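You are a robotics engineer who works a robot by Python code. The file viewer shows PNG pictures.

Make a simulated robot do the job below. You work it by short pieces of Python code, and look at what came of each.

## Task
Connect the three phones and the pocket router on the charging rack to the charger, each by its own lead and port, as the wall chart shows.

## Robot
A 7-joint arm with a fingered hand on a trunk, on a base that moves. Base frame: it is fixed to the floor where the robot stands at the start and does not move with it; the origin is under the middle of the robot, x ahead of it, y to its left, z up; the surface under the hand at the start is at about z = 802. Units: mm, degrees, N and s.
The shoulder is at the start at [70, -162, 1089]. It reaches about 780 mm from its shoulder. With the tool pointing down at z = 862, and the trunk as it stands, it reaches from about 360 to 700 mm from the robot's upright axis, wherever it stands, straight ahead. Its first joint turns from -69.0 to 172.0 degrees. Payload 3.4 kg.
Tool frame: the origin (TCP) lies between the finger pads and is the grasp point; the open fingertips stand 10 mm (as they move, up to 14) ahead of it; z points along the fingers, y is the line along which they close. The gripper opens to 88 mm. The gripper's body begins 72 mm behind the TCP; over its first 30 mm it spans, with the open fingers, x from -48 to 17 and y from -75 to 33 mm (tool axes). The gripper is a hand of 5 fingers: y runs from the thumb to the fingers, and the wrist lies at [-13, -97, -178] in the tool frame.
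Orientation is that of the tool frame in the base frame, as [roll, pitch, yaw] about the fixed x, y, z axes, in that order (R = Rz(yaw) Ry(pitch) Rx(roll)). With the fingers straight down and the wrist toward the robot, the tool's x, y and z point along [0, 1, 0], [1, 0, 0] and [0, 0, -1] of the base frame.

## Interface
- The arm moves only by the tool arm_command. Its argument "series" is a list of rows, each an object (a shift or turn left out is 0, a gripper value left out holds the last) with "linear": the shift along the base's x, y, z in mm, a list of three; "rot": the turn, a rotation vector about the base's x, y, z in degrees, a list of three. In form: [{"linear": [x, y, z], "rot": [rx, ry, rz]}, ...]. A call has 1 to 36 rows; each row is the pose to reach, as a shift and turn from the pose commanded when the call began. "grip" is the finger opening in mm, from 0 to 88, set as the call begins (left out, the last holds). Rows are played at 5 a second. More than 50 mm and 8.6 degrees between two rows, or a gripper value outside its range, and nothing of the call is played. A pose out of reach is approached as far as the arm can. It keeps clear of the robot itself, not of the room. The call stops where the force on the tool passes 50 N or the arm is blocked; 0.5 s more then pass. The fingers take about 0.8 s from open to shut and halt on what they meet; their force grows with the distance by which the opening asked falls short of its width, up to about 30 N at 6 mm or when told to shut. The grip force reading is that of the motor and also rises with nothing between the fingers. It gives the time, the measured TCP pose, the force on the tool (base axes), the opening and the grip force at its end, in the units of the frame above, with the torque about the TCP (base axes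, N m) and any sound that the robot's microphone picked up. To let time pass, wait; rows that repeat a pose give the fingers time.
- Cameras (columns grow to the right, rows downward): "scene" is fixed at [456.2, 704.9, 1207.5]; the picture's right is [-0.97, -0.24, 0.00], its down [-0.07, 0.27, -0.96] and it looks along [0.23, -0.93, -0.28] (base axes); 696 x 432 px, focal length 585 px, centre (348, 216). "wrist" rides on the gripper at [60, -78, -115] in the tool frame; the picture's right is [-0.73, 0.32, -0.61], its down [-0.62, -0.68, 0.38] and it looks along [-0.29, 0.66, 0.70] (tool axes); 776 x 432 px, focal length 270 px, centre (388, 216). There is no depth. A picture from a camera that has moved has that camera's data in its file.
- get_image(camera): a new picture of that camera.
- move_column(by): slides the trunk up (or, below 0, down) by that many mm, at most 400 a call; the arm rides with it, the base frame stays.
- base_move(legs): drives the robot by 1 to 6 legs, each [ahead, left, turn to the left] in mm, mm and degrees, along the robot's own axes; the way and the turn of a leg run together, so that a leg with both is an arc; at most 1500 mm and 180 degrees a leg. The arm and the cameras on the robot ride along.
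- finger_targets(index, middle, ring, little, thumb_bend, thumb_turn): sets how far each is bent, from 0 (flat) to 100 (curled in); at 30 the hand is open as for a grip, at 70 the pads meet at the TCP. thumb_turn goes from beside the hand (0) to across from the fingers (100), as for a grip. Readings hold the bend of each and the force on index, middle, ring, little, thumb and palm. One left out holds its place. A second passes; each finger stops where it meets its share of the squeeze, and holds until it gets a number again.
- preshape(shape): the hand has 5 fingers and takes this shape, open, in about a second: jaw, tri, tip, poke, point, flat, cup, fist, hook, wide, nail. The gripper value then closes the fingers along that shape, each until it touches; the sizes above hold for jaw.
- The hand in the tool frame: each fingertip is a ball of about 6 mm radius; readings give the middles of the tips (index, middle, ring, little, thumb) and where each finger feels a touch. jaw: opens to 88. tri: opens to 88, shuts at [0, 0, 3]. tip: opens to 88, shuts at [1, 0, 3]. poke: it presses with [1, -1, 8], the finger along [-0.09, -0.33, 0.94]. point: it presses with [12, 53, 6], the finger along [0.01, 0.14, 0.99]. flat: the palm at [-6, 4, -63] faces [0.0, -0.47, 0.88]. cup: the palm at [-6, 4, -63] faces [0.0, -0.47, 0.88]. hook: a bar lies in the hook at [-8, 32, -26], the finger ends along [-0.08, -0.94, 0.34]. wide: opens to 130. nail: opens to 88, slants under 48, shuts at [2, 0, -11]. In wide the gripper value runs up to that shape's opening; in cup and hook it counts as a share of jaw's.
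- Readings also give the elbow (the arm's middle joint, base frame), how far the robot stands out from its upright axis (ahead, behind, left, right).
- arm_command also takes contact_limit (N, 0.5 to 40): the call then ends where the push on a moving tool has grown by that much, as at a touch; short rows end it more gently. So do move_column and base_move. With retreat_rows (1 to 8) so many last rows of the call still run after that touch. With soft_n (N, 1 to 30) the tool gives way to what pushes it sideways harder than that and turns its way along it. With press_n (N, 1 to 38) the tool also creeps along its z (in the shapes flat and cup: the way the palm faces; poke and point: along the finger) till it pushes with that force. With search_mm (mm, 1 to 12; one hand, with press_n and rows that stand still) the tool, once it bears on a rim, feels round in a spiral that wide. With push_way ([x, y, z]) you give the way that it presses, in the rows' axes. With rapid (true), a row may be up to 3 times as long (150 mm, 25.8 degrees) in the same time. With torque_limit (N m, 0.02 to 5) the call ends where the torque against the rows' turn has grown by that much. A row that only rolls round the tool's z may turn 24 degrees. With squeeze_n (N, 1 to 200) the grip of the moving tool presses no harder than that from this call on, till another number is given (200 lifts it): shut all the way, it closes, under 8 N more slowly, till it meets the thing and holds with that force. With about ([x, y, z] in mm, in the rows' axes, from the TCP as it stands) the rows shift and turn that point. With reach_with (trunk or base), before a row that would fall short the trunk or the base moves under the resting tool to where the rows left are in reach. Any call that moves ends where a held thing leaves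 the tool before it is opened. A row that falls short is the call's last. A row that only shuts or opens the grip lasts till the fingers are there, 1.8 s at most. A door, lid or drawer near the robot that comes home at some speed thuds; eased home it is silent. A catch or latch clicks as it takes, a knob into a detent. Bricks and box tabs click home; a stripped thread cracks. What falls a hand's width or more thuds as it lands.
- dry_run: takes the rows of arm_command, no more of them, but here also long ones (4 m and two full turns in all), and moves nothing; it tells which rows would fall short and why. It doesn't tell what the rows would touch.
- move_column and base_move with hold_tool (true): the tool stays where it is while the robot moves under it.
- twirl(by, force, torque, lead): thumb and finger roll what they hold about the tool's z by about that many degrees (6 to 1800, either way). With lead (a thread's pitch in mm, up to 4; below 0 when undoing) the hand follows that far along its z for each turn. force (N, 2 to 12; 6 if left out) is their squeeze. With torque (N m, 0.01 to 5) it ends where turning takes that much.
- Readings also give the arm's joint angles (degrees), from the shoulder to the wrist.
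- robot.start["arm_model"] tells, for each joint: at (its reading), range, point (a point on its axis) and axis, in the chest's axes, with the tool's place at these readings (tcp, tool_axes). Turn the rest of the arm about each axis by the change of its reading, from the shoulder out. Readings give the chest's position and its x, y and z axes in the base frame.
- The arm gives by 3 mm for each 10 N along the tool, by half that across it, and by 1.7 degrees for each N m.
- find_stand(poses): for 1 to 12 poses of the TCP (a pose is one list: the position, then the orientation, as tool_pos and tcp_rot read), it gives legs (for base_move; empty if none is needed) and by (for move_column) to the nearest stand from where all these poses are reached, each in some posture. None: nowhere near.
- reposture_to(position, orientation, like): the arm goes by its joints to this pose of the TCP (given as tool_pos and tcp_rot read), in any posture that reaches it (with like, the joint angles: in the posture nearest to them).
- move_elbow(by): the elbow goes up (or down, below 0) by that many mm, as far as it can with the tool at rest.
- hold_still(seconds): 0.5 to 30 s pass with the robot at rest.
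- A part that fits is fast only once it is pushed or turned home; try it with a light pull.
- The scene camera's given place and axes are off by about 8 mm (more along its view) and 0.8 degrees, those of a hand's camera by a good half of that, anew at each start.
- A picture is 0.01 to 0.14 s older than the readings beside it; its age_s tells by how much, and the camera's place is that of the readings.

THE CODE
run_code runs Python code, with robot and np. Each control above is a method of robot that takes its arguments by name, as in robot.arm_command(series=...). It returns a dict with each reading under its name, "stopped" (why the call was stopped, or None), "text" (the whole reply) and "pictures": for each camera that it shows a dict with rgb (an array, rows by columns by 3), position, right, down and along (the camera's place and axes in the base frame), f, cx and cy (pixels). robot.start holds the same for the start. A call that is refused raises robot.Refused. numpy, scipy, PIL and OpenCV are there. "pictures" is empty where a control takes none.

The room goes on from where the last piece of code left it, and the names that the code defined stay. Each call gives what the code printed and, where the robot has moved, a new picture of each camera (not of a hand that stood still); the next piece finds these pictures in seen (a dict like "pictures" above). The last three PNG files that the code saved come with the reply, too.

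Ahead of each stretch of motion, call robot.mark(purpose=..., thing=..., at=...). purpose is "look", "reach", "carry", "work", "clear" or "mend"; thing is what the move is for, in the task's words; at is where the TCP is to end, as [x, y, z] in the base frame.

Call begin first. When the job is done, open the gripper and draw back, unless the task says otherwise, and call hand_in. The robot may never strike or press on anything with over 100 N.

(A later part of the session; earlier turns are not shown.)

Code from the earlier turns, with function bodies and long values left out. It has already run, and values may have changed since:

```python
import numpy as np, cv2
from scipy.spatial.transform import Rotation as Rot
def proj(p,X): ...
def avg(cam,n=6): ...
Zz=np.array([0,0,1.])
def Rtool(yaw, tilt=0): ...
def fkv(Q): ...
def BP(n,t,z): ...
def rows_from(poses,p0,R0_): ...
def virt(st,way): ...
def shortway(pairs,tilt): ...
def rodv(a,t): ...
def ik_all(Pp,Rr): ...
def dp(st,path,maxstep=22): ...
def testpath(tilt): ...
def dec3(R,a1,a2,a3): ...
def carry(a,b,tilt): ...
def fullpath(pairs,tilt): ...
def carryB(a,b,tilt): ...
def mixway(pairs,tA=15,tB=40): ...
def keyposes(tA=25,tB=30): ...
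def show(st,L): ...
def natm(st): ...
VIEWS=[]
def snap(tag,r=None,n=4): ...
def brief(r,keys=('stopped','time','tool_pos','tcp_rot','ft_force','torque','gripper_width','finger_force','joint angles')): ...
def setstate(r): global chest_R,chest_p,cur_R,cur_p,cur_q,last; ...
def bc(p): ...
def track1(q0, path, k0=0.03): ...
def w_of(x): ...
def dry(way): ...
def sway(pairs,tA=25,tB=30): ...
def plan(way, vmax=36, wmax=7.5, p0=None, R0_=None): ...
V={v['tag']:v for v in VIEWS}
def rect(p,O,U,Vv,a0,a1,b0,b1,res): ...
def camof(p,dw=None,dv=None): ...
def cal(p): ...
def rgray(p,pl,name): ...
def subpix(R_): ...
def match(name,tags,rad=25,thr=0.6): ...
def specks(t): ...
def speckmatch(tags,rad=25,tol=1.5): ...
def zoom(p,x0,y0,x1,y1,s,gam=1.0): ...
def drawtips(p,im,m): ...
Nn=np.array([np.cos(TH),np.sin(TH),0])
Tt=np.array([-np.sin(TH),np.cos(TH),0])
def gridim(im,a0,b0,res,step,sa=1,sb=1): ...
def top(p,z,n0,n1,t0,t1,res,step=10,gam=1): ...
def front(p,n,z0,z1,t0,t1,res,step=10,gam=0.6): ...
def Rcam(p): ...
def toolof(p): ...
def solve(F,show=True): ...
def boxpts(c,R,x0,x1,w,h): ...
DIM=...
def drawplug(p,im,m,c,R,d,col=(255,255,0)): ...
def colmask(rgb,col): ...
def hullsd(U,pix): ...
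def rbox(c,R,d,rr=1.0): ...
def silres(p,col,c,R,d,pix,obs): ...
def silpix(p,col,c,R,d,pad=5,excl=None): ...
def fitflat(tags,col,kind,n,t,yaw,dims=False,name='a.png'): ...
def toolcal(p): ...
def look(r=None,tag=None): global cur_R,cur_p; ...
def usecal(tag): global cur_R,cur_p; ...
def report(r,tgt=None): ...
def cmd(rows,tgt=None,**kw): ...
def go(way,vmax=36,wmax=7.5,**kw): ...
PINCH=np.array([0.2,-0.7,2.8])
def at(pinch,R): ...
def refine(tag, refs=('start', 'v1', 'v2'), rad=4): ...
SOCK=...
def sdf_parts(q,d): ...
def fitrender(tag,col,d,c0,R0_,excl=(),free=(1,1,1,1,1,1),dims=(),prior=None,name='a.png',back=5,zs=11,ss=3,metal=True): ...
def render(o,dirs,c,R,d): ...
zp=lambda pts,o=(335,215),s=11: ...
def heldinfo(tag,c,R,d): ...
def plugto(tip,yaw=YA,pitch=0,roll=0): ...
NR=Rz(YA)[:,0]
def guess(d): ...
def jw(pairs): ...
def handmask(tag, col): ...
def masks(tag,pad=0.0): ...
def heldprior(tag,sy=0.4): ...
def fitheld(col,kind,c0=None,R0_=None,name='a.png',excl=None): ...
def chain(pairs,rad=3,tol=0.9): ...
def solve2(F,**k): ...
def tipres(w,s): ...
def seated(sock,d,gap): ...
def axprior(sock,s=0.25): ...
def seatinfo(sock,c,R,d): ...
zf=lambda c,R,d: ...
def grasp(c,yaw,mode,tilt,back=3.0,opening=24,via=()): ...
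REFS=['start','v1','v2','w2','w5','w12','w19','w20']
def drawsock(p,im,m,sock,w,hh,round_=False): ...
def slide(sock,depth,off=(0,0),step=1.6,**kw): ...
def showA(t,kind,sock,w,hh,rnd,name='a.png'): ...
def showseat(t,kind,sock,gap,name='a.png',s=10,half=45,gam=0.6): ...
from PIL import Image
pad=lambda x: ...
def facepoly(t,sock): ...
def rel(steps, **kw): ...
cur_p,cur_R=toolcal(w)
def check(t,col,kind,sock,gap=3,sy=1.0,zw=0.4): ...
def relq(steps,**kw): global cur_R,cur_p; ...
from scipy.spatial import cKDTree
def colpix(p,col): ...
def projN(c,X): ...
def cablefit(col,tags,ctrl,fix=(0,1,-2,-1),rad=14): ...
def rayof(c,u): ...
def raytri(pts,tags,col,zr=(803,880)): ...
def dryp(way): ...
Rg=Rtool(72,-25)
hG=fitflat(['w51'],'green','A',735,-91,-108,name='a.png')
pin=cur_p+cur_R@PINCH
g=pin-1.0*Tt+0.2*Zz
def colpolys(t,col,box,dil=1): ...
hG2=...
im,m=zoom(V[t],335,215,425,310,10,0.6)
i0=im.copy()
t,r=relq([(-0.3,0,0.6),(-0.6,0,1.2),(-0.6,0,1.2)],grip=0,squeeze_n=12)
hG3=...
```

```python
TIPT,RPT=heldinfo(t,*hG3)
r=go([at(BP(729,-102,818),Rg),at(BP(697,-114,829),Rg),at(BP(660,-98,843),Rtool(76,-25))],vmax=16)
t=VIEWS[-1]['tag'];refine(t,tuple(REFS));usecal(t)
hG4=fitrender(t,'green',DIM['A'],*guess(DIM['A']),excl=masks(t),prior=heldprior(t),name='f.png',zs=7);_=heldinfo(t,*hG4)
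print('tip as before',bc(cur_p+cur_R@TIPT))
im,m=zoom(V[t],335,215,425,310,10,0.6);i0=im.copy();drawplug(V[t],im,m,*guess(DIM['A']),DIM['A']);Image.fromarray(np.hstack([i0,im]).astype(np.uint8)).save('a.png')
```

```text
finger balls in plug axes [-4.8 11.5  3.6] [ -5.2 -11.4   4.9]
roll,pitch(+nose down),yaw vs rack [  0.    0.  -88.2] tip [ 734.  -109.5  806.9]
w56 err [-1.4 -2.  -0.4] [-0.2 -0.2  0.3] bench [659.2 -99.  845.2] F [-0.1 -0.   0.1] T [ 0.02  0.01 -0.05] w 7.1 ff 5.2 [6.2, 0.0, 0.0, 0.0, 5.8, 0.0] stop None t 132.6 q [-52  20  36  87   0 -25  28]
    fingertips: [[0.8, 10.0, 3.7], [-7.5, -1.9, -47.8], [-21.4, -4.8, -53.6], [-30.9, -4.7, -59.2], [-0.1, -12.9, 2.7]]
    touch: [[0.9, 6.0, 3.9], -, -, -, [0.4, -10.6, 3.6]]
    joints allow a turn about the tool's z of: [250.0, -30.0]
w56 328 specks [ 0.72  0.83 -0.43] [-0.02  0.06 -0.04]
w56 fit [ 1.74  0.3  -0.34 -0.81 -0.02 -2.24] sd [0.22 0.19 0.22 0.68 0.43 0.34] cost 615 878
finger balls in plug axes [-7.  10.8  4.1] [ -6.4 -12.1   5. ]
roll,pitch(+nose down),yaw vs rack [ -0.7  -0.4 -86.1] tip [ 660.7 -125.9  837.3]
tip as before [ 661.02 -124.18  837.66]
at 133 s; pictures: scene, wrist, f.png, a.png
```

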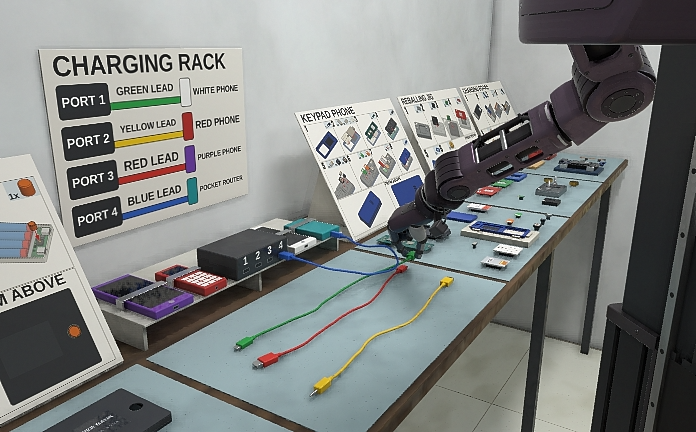

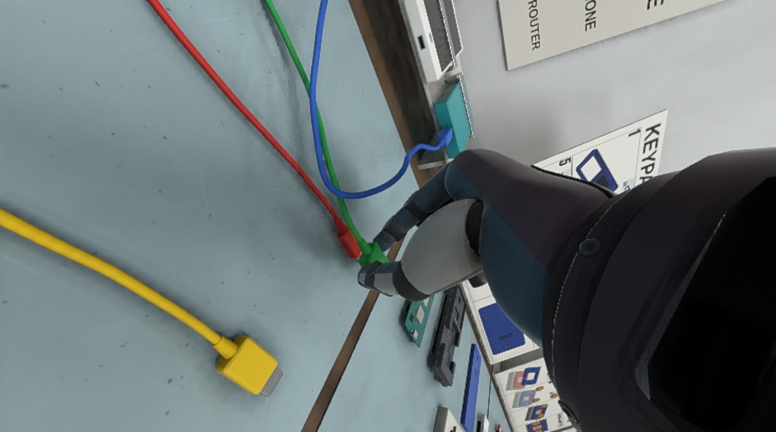

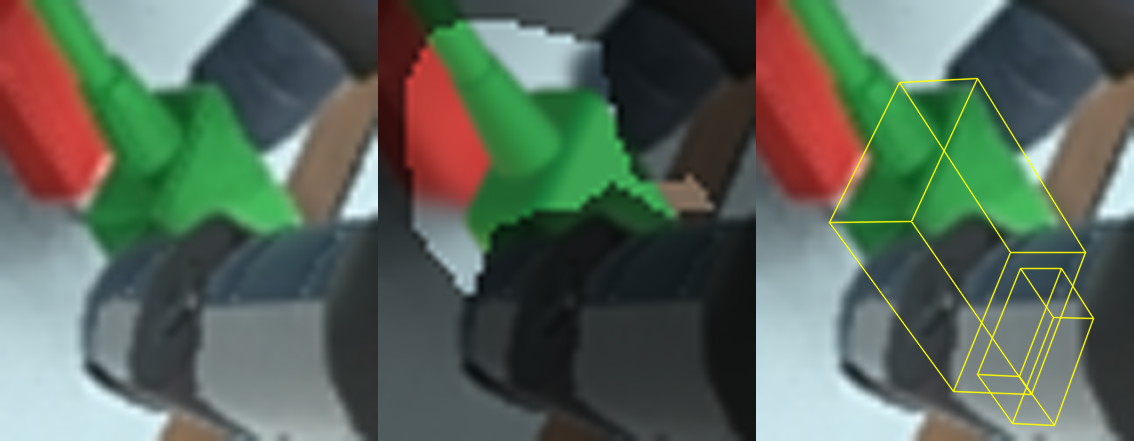

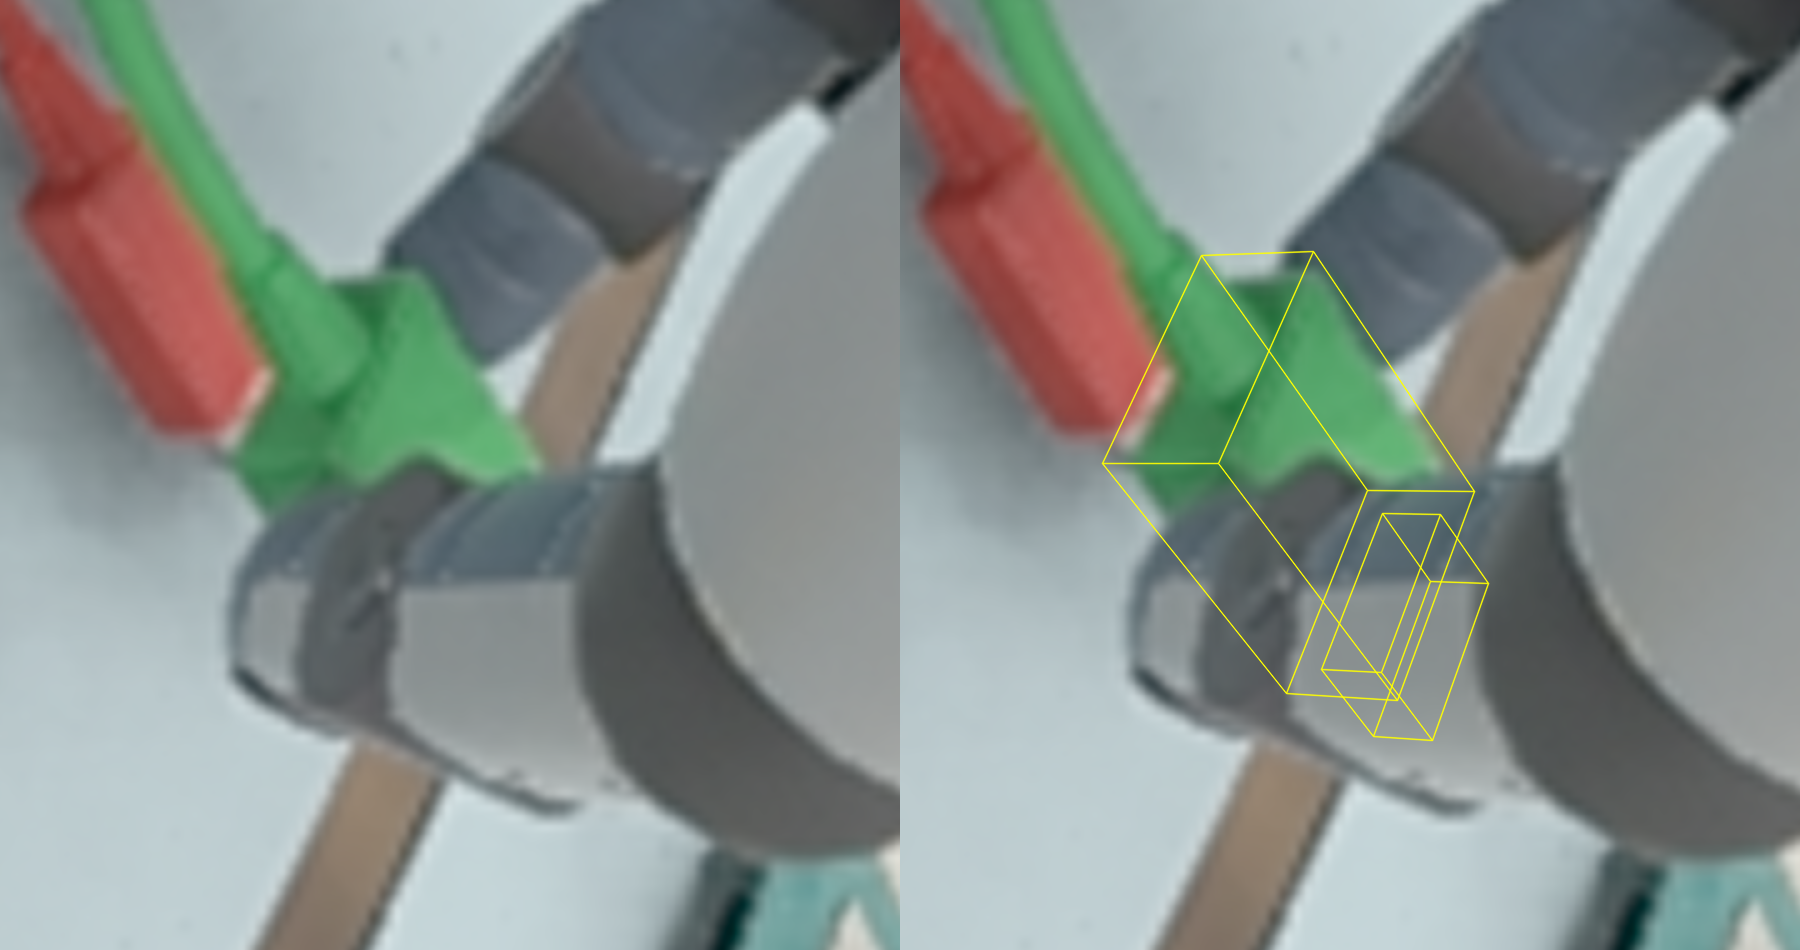

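```python
V['sc']=avg('scene',10);V['sc']['tag']='sc'
def cloud(col,tag,box=(200,215,470,410),zr=(803,900),stepn=6):
    c=cal(V['sc']);P=colpix(V['sc'],col);P=P[(P[:,0]>box[0])&(P[:,0]<box[2])&(P[:,1]>box[1])&(P[:,1]<box[3])]
    Q=cKDTree(colpix(V[tag],col));out=[];cw=cal(V[tag])
    for u in P:
        d=rayof(c,u);zs=np.arange(zr[0],zr[1],0.5);X=c['position']+np.outer((zs-c['position'][2])/d[2],d)
        U,z=projN(cw,X);dd,_=Q.query(U);k=(dd<0.7)&(z>0)
        out+= [bc(x) for x in X[k]]
    return np.array(out).reshape(-1,3)
def plotcloud(cl,name='b.png'):
    S=2.4;im=np.full((int(330*S)+int(110*S),int(520*S),3),255,np.uint8)
    for n_ in range(550,861,50):cv2.line(im,(0,int((860-n_)*S)),(im.shape[1],int((860-n_)*S)),(220,220,220));cv2.putText(im,str(n_),(2,int((860-n_)*S)-2),0,0.4,(0,0,0))
    for t_ in range(-150,351,50):cv2.line(im,(int((360-t_)*S),0),(int((360-t_)*S),im.shape[0]),(220,220,220));cv2.putText(im,str(t_),(int((360-t_)*S)+2,10),0,0.4,(0,0,0))
    for z_ in(803,850,900):cv2.line(im,(0,int((330+905-z_)*S)),(im.shape[1],int((330+905-z_)*S)),(150,150,150))
    for col,X in cl.items():
        c={'blue':(0,0,255),'green':(0,160,0),'red':(255,0,0),'yellow':(200,170,0)}[col]
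        for x in X:
            cv2.circle(im,(int((360-x[1])*S),int((860-x[0])*S)),1,c,-1);cv2.circle(im,(int((360-x[1])*S),int((330+905-x[2])*S)),1,c,-1)
    Image.fromarray(im).save(name)
plotcloud({c:cloud(c,'w56') for c in('blue','green','red')})
Image.fromarray(zoom(V['sc'],200,215,470,410,6,0.9)[0].astype(np.uint8)).save('a.png')
```

```text
at 133 s; pictures: b.png, a.png
```

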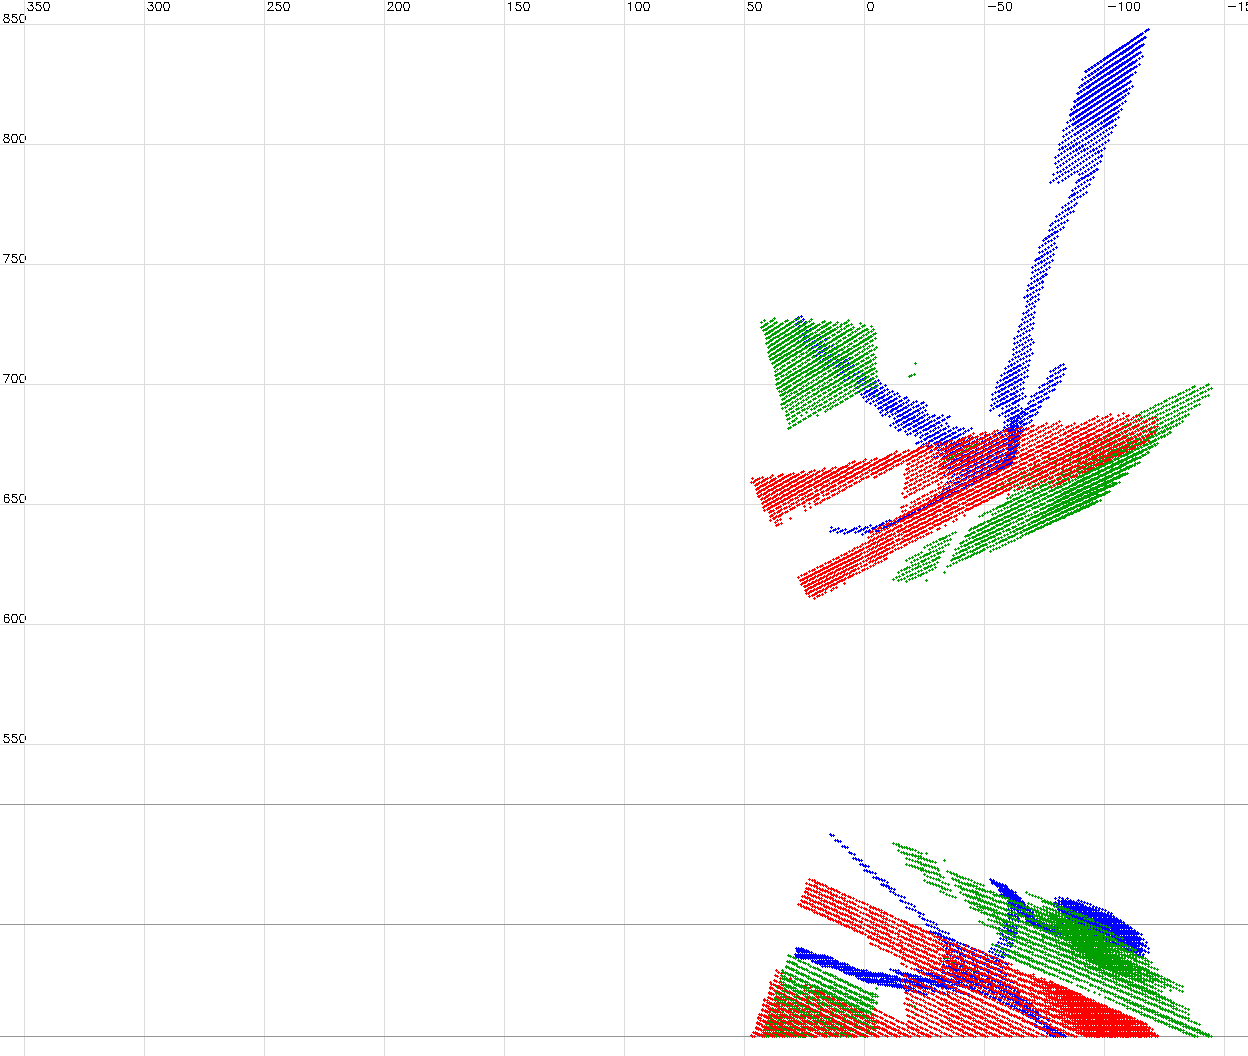

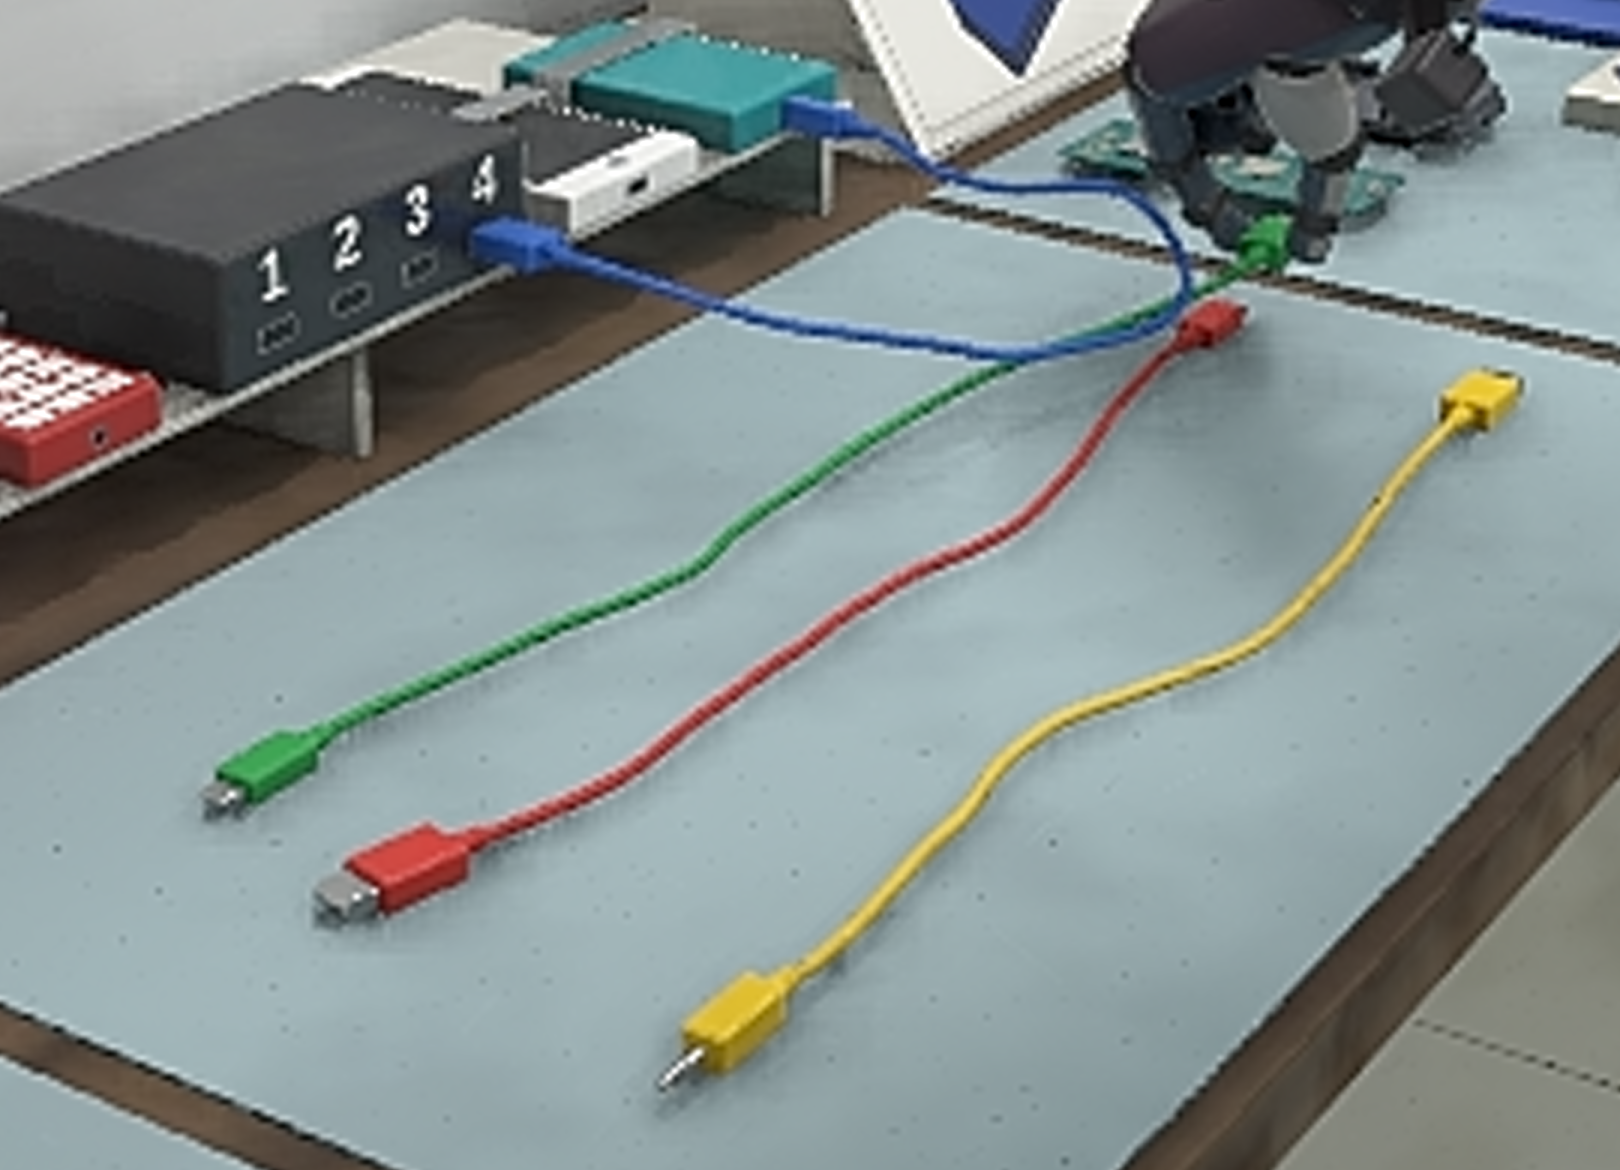

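```python
def mixpose(h1,h2,w=0.5): return h1[0]*(1-w)+h2[0]*w,Rot.from_matrix([h1[1],h2[1]]).mean([1-w,w]).as_matrix(),h2[2]
TIPT,RPT=heldinfo('w56',*mixpose(guess(DIM['A']),hG4,0.7))
s=BP(*SOCK['p1'])
way=[at(BP(622,-86,848),Rtool(80,-25)),at(BP(590,-45,864),Rtool(90,-25)),at(BP(595,20,892),Rtool(108,-25)),at(BP(660,105,900),Rtool(135,-25)),at(BP(735,146,878),Rtool(157,-25)),plugto(s-25*NR+1*Zz),plugto(s-6*NR)]
rows=plan(way,vmax=26,wmax=7);print(len(rows))
print(robot.dry_run(series=rows)['text'][:300])
```

```text
finger balls in plug axes [-6.3 11.   3.9] [ -6.1 -11.9   5. ]
roll,pitch(+nose down),yaw vs rack [ -0.4  -0.4 -85.4] tip [ 660.8 -125.4  837.4]
19
every row is in reach
fingertips at the last pose, as now bent (base frame): [[811.0, -92.0, 859.0], [793.0, -99.0, 909.0], [802.0, -104.0, 920.0], [808.0, -108.0, 929.0], [803.0, -115.0, 860.0]]
at 133 s; pictures: scene, wrist
```

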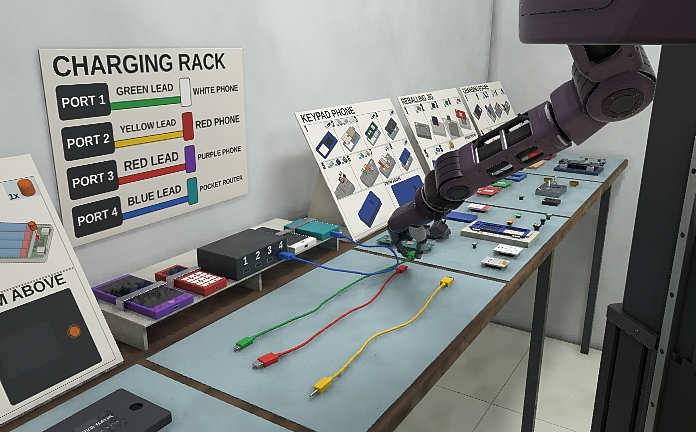

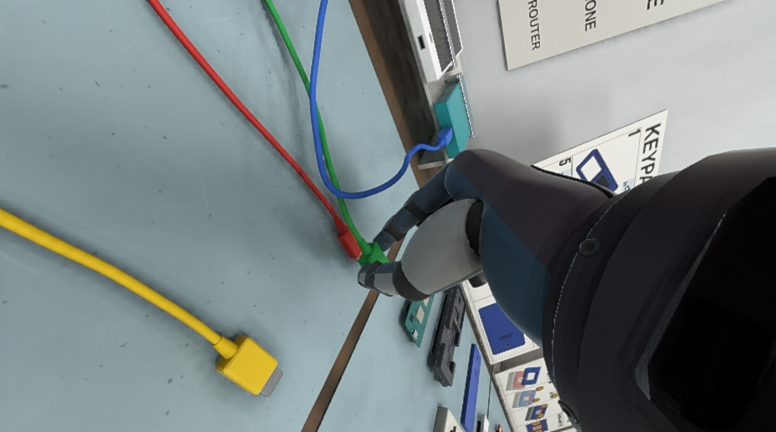

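```python
r=cmd(rows,way[-1])
t=VIEWS[-1]['tag'];refine(t,tuple(REFS));usecal(t);print('tip as before',bc(cur_p+cur_R@TIPT),SOCK['p1'])
hG5=fitrender(t,'green',DIM['A'],*guess(DIM['A']),excl=masks(t),prior=heldprior(t),name='f.png',zs=7);_=heldinfo(t,*hG5)
im,m=zoom(V[t],335,215,425,310,10,0.6);i0=im.copy();drawplug(V[t],im,m,*guess(DIM['A']),DIM['A']);drawsock(V[t],im,m,'p1',15,7,False);Image.fromarray(np.hstack([i0,im]).astype(np.uint8)).save('a.png')
Image.fromarray(front(V[t],831.8,838,872,40,170,1/10,5,0.5).astype(np.uint8)).save('b.png')
```

```text
w57 err [2.4 0.  2.1] [ 0.   0.  -0.2] bench [801.3 150.4 865.2] F [ 0.5 -0.5  0.1] T [ 0.01  0.   -0.01] w 7.9 ff 4.8 [6.4, 0.0, 0.0, 0.0, 6.4, 0.1] stop None t 136.9 q [-19  72 -36  75  17  18   9]
    fingertips: [[0.7, 7.9, 3.7], [-6.6, -2.4, -48.8], [-20.9, -3.7, -54.8], [-30.9, -4.7, -59.2], [1.0, -14.0, 3.1]]
    touch: [[1.6, 5.5, 4.1], -, -, -, [0.1, -10.1, 3.7]]
    joints allow a turn about the tool's z of: [110.0, -230.0]
w57 281 specks [-0.13 -0.06 -1.22] [-0.07  0.    0.04]
tip as before [828.25 149.11 856.43] [832.0, 149.2, 855.6]
w57 fit [-1.36 -0.9  -0.24 -0.86  4.66 -1.21] sd [0.34 0.33 0.34 1.11 1.16 1.18] cost 361 761
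finger balls in plug axes [-5.4  9.7  3.9] [ -5.6 -12.2   3.8]
roll,pitch(+nose down),yaw vs rack [-1.   4.7 -1.4] tip [826.8 147.8 854.6]
at 137 s; pictures: scene, wrist, f.png, a.png, b.png
```

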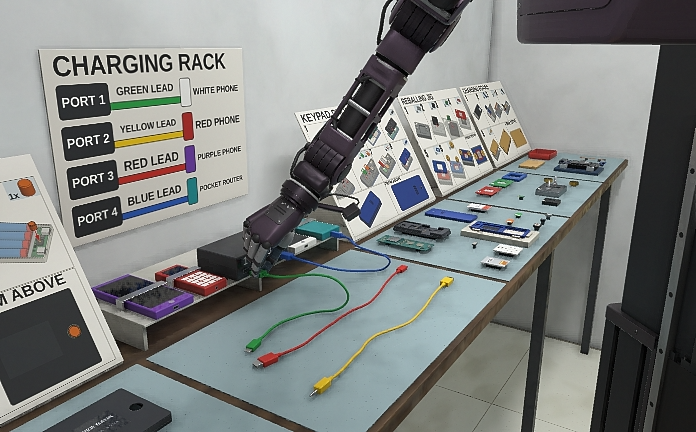

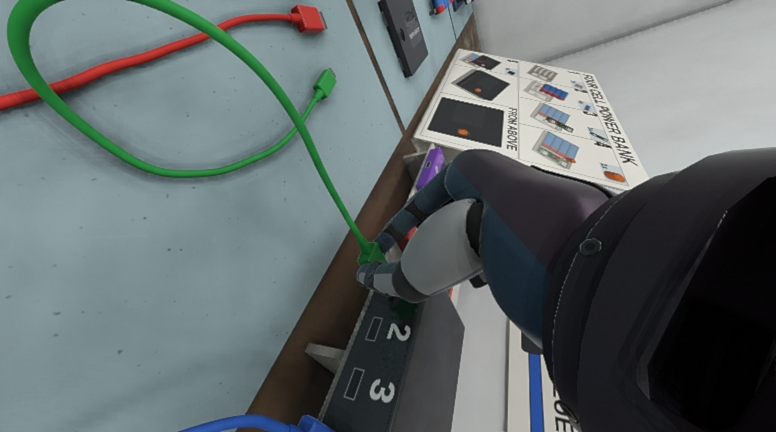

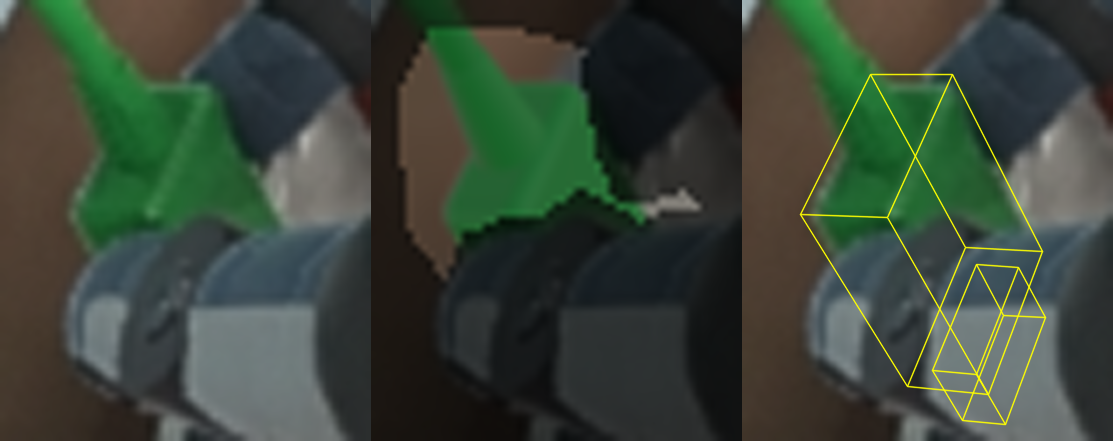

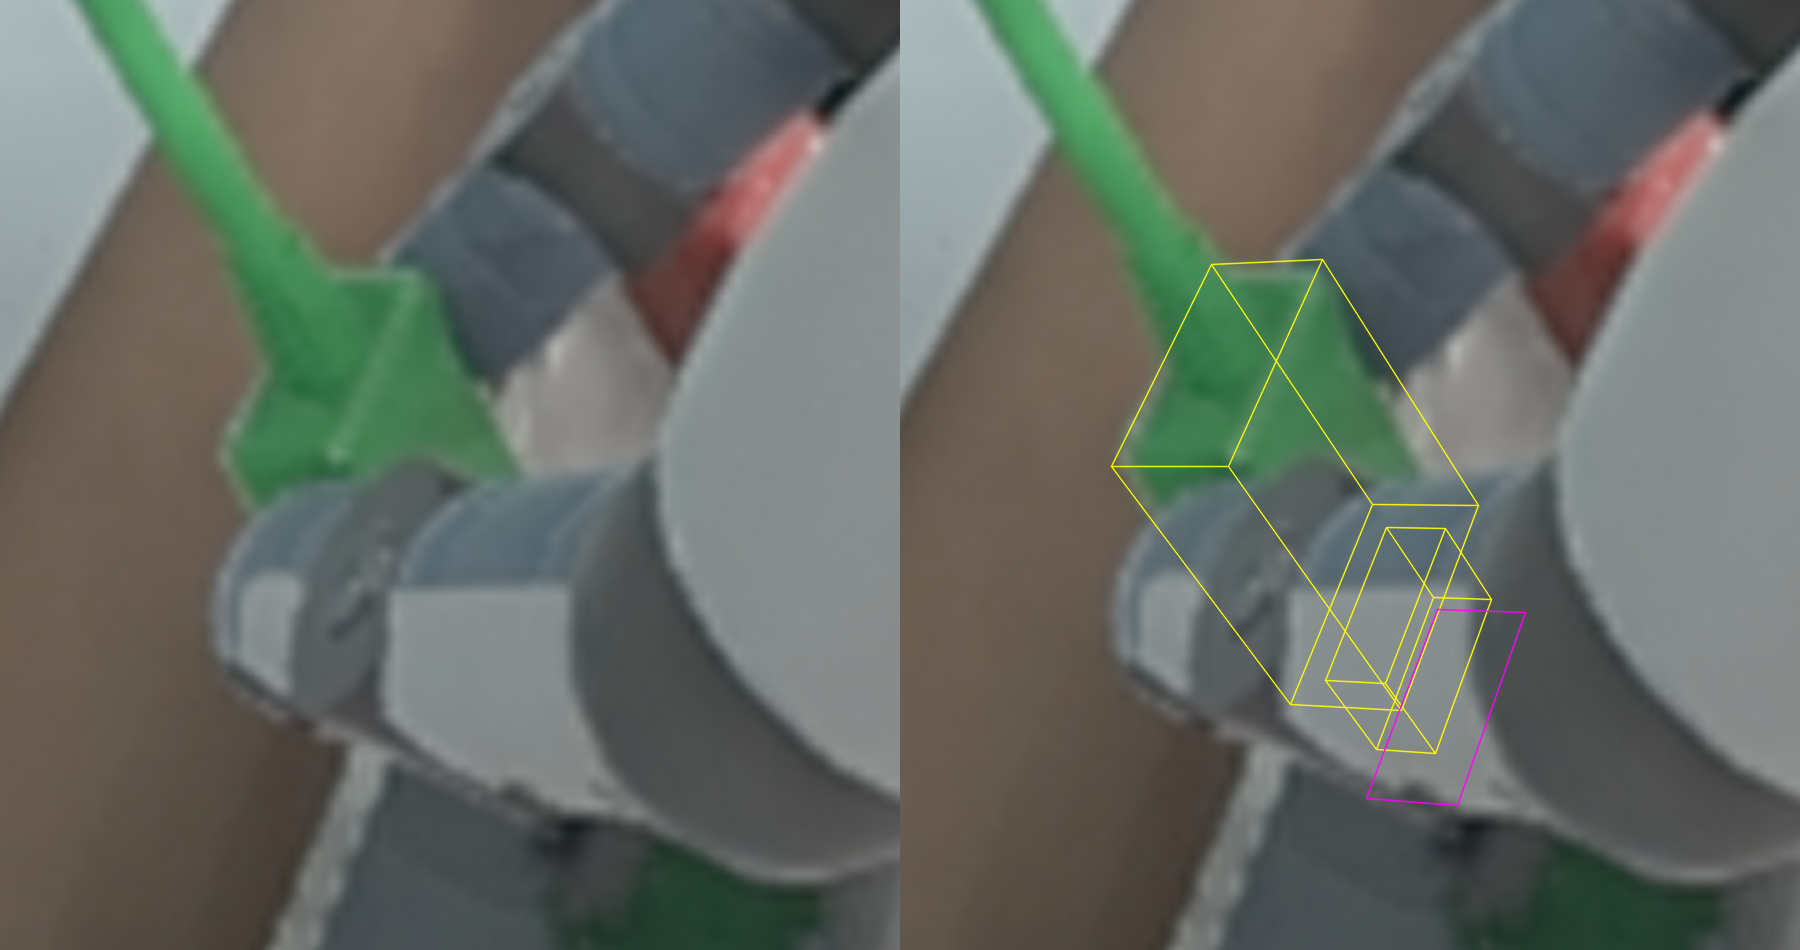

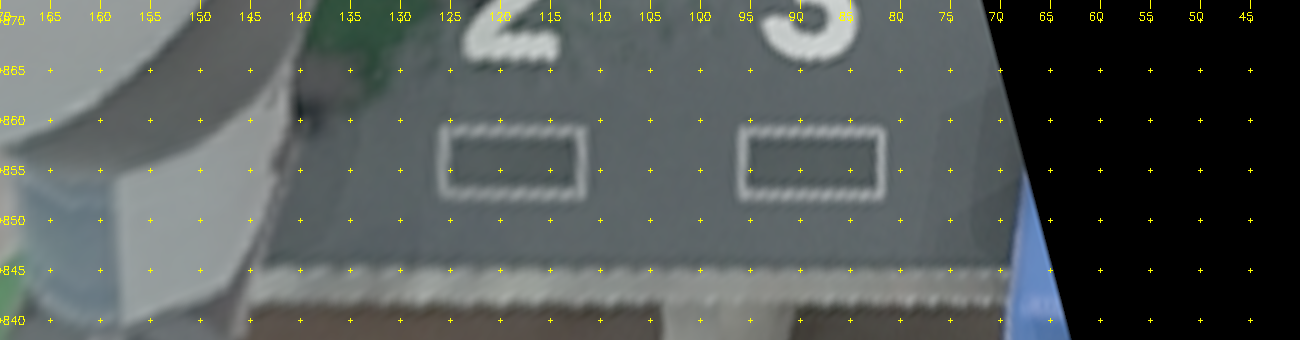

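```python
V['sc']=avg('scene',24);V['sc']['tag']='sc'
def scenecheck(hs,name='a.png',half=26,s=17):
    p=V['sc'];u=proj(cal(p),hs[0][0]).round();im,m=zoom(p,u[0]-half+4,u[1]-20,u[0]+half+4,u[1]+20,s,0.6);i0=im.copy()
    for h_,col in zip(hs,[(255,255,0),(255,0,255),(0,255,255)]):
        drawplug(p,im,m,*h_,col=col);a=h_[0]-h_[1][:,0]*12;cv2.line(im,m(proj(cal(p),a)),m(proj(cal(p),a-h_[1][:,0]*22)),col,1,cv2.LINE_AA)
    Image.fromarray(np.hstack([i0,im]).astype(np.uint8)).save(name)
scenecheck([(*guess(DIM['A']),DIM['A']),hG5])
```

```text
at 137 s; pictures: a.png
```

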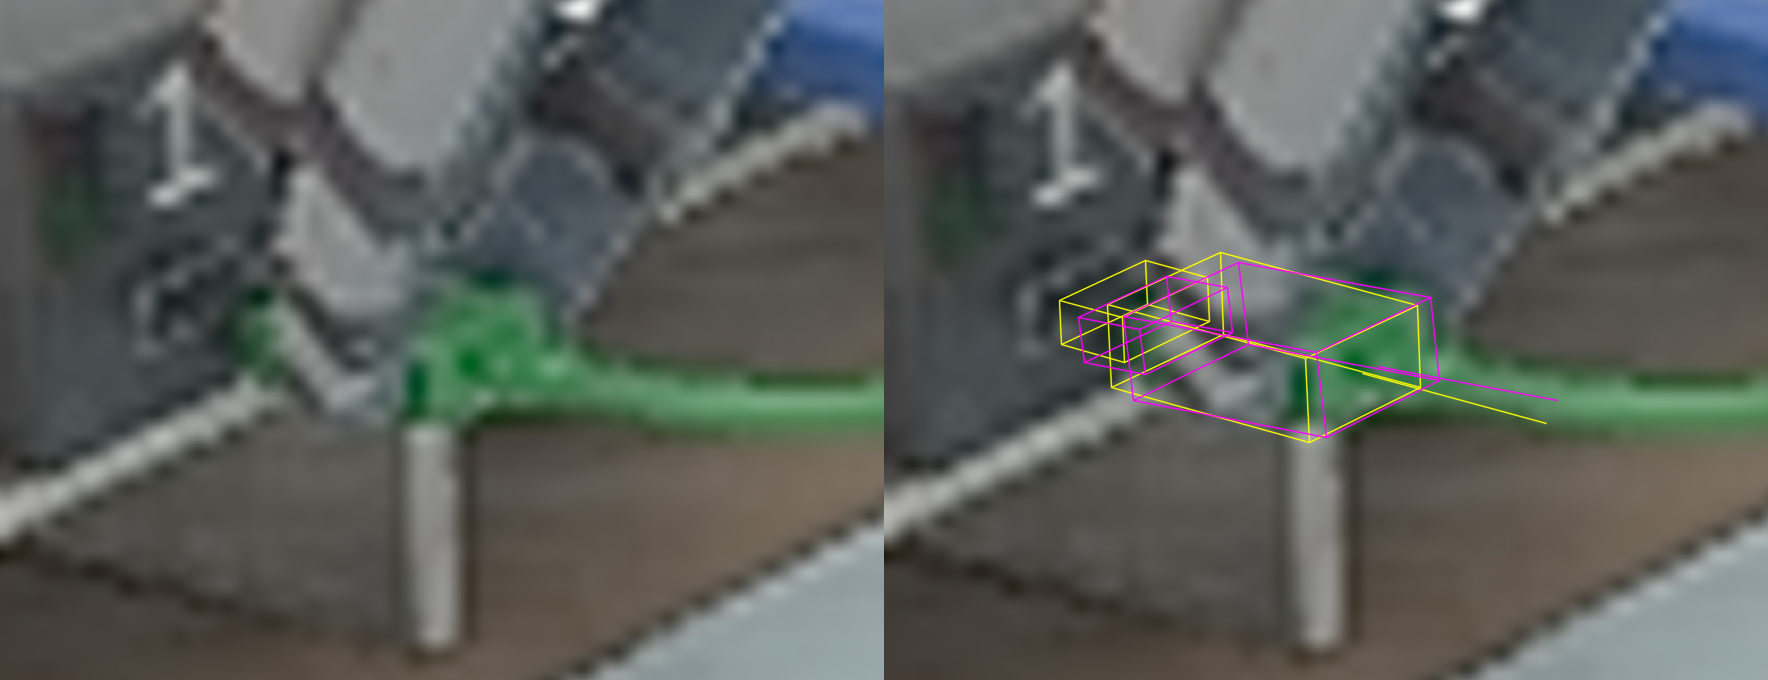

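```python
TIPT,RPT=heldinfo('w57',*mixpose((*guess(DIM['A']),DIM['A']),hG5,0.85))
b=plugto(s-2.2*NR)
r=go([b],vmax=3,wmax=2.5)
t=VIEWS[-1]['tag'];refine(t,tuple(REFS));usecal(t);print('tip as before',bc(cur_p+cur_R@TIPT),SOCK['p1'])
hG6=fitrender(t,'green',DIM['A'],*guess(DIM['A']),excl=masks(t),prior=heldprior(t),name='f.png',zs=7);_=heldinfo(t,*hG6)
Image.fromarray(front(V[t],831.8,838,872,40,170,1/10,5,0.5).astype(np.uint8)).save('b.png')
```

```text
finger balls in plug axes [-5.5  9.6  3.9] [ -5.8 -12.3   3.8]
roll,pitch(+nose down),yaw vs rack [-0.8  4.  -1.2] tip [827.  148.  854.9]
w58 err [-0.7  0.9  0.5] [ 0.2  0.2 -0.1] bench [802.6 151.8 863.4] F [ 0.3 -0.6 -0.3] T [-0.01  0.01 -0.04] w 8.6 ff 4.9 [6.1, 0.0, 0.0, 0.0, 6.1, 0.1] stop None t 138.3 q [-23  70 -29  75  18  19   2]
    fingertips: [[0.7, 7.9, 3.7], [-6.6, -2.4, -48.8], [-20.9, -3.7, -54.8], [-30.9, -4.7, -59.2], [0.1, -13.7, 3.0]]
    touch: [[0.9, 6.2, 4.0], -, -, -, [-0.4, -10.1, 3.3]]
    joints allow a turn about the tool's z of: [110.0, -220.0]
w58 250 specks [-0.22  0.36 -0.36] [-0.06 -0.04  0.05]
tip as before [828.87 150.49 855.68] [832.0, 149.2, 855.6]
w58 fit [ 0.2   0.62 -0.56  3.18  3.11  4.56] sd [0.29 0.28 0.27 1.14 1.   0.93] cost 424 813
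finger balls in plug axes [-5.2  9.6  3.7] [ -6.5 -11.9   5.2]
roll,pitch(+nose down),yaw vs rack [3.4 3.2 4.6] tip [829.  152.7 854.1]
at 138 s; pictures: scene, wrist, f.png, b.png
```

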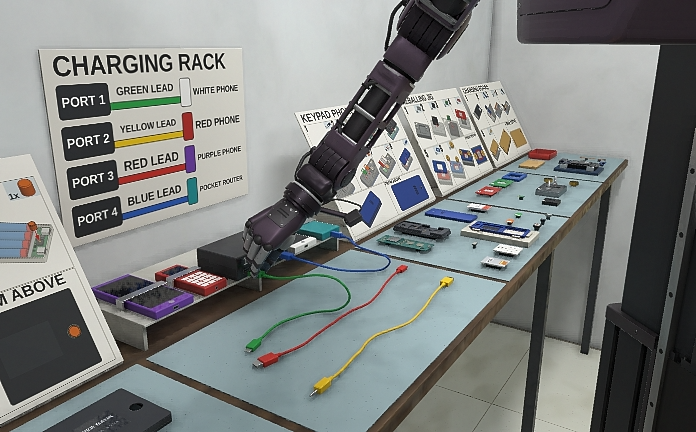

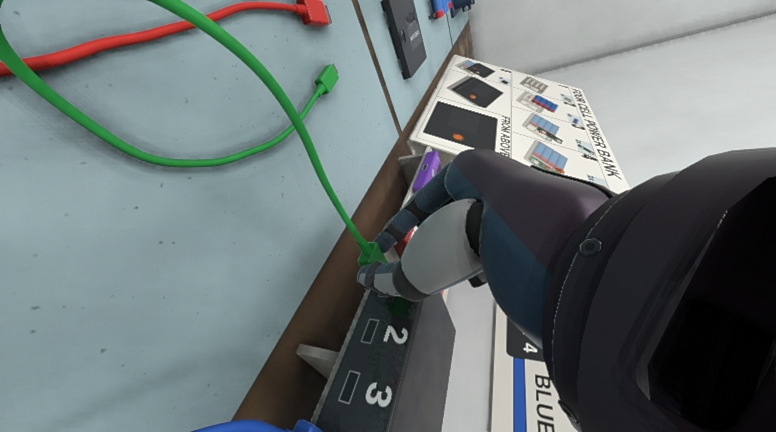

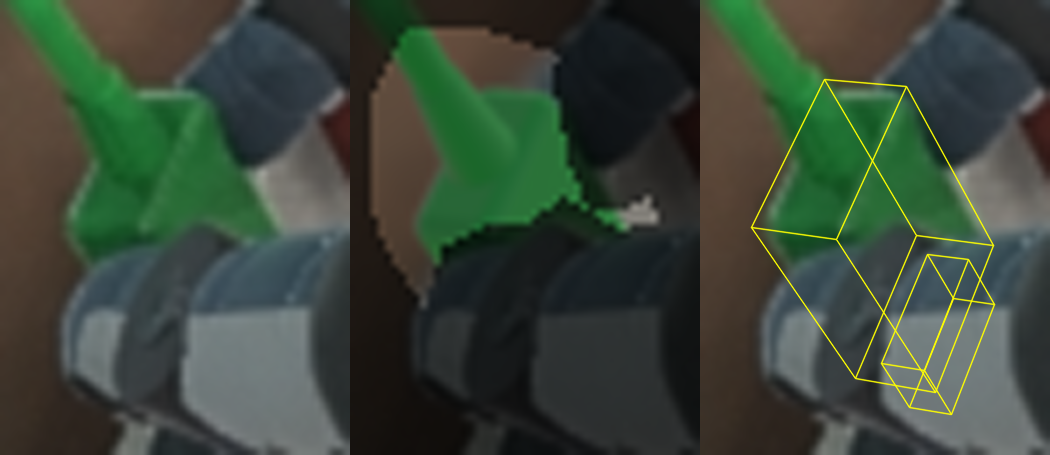

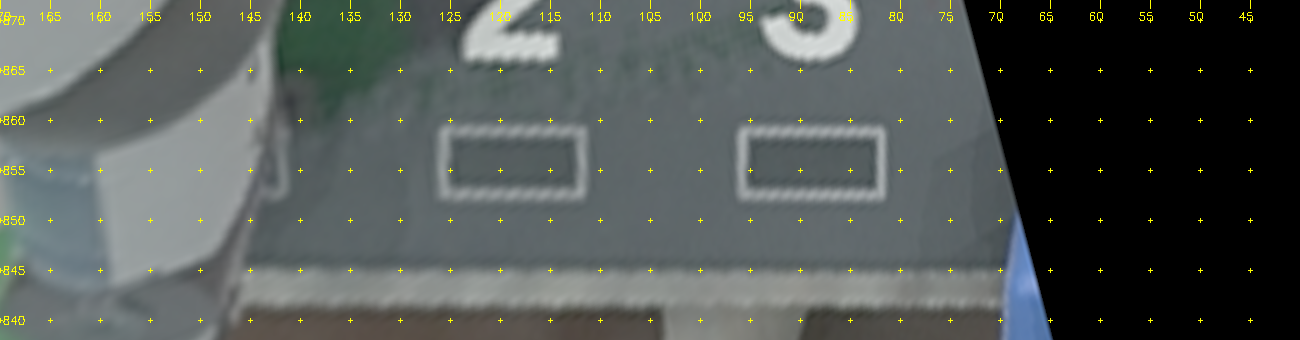

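```python
V['sc']=avg('scene',24);V['sc']['tag']='sc'
scenecheck([(*guess(DIM['A']),DIM['A']),hG6])
ims=[]
for k,hh in(('w57',hG5),('w58',hG6)):
    im,m=zoom(V[k],345,228,395,272,18,0.6);ims.append(im)
Image.fromarray(np.hstack(ims).astype(np.uint8)).save('b.png')
```

```text
at 138 s; pictures: a.png, b.png
```

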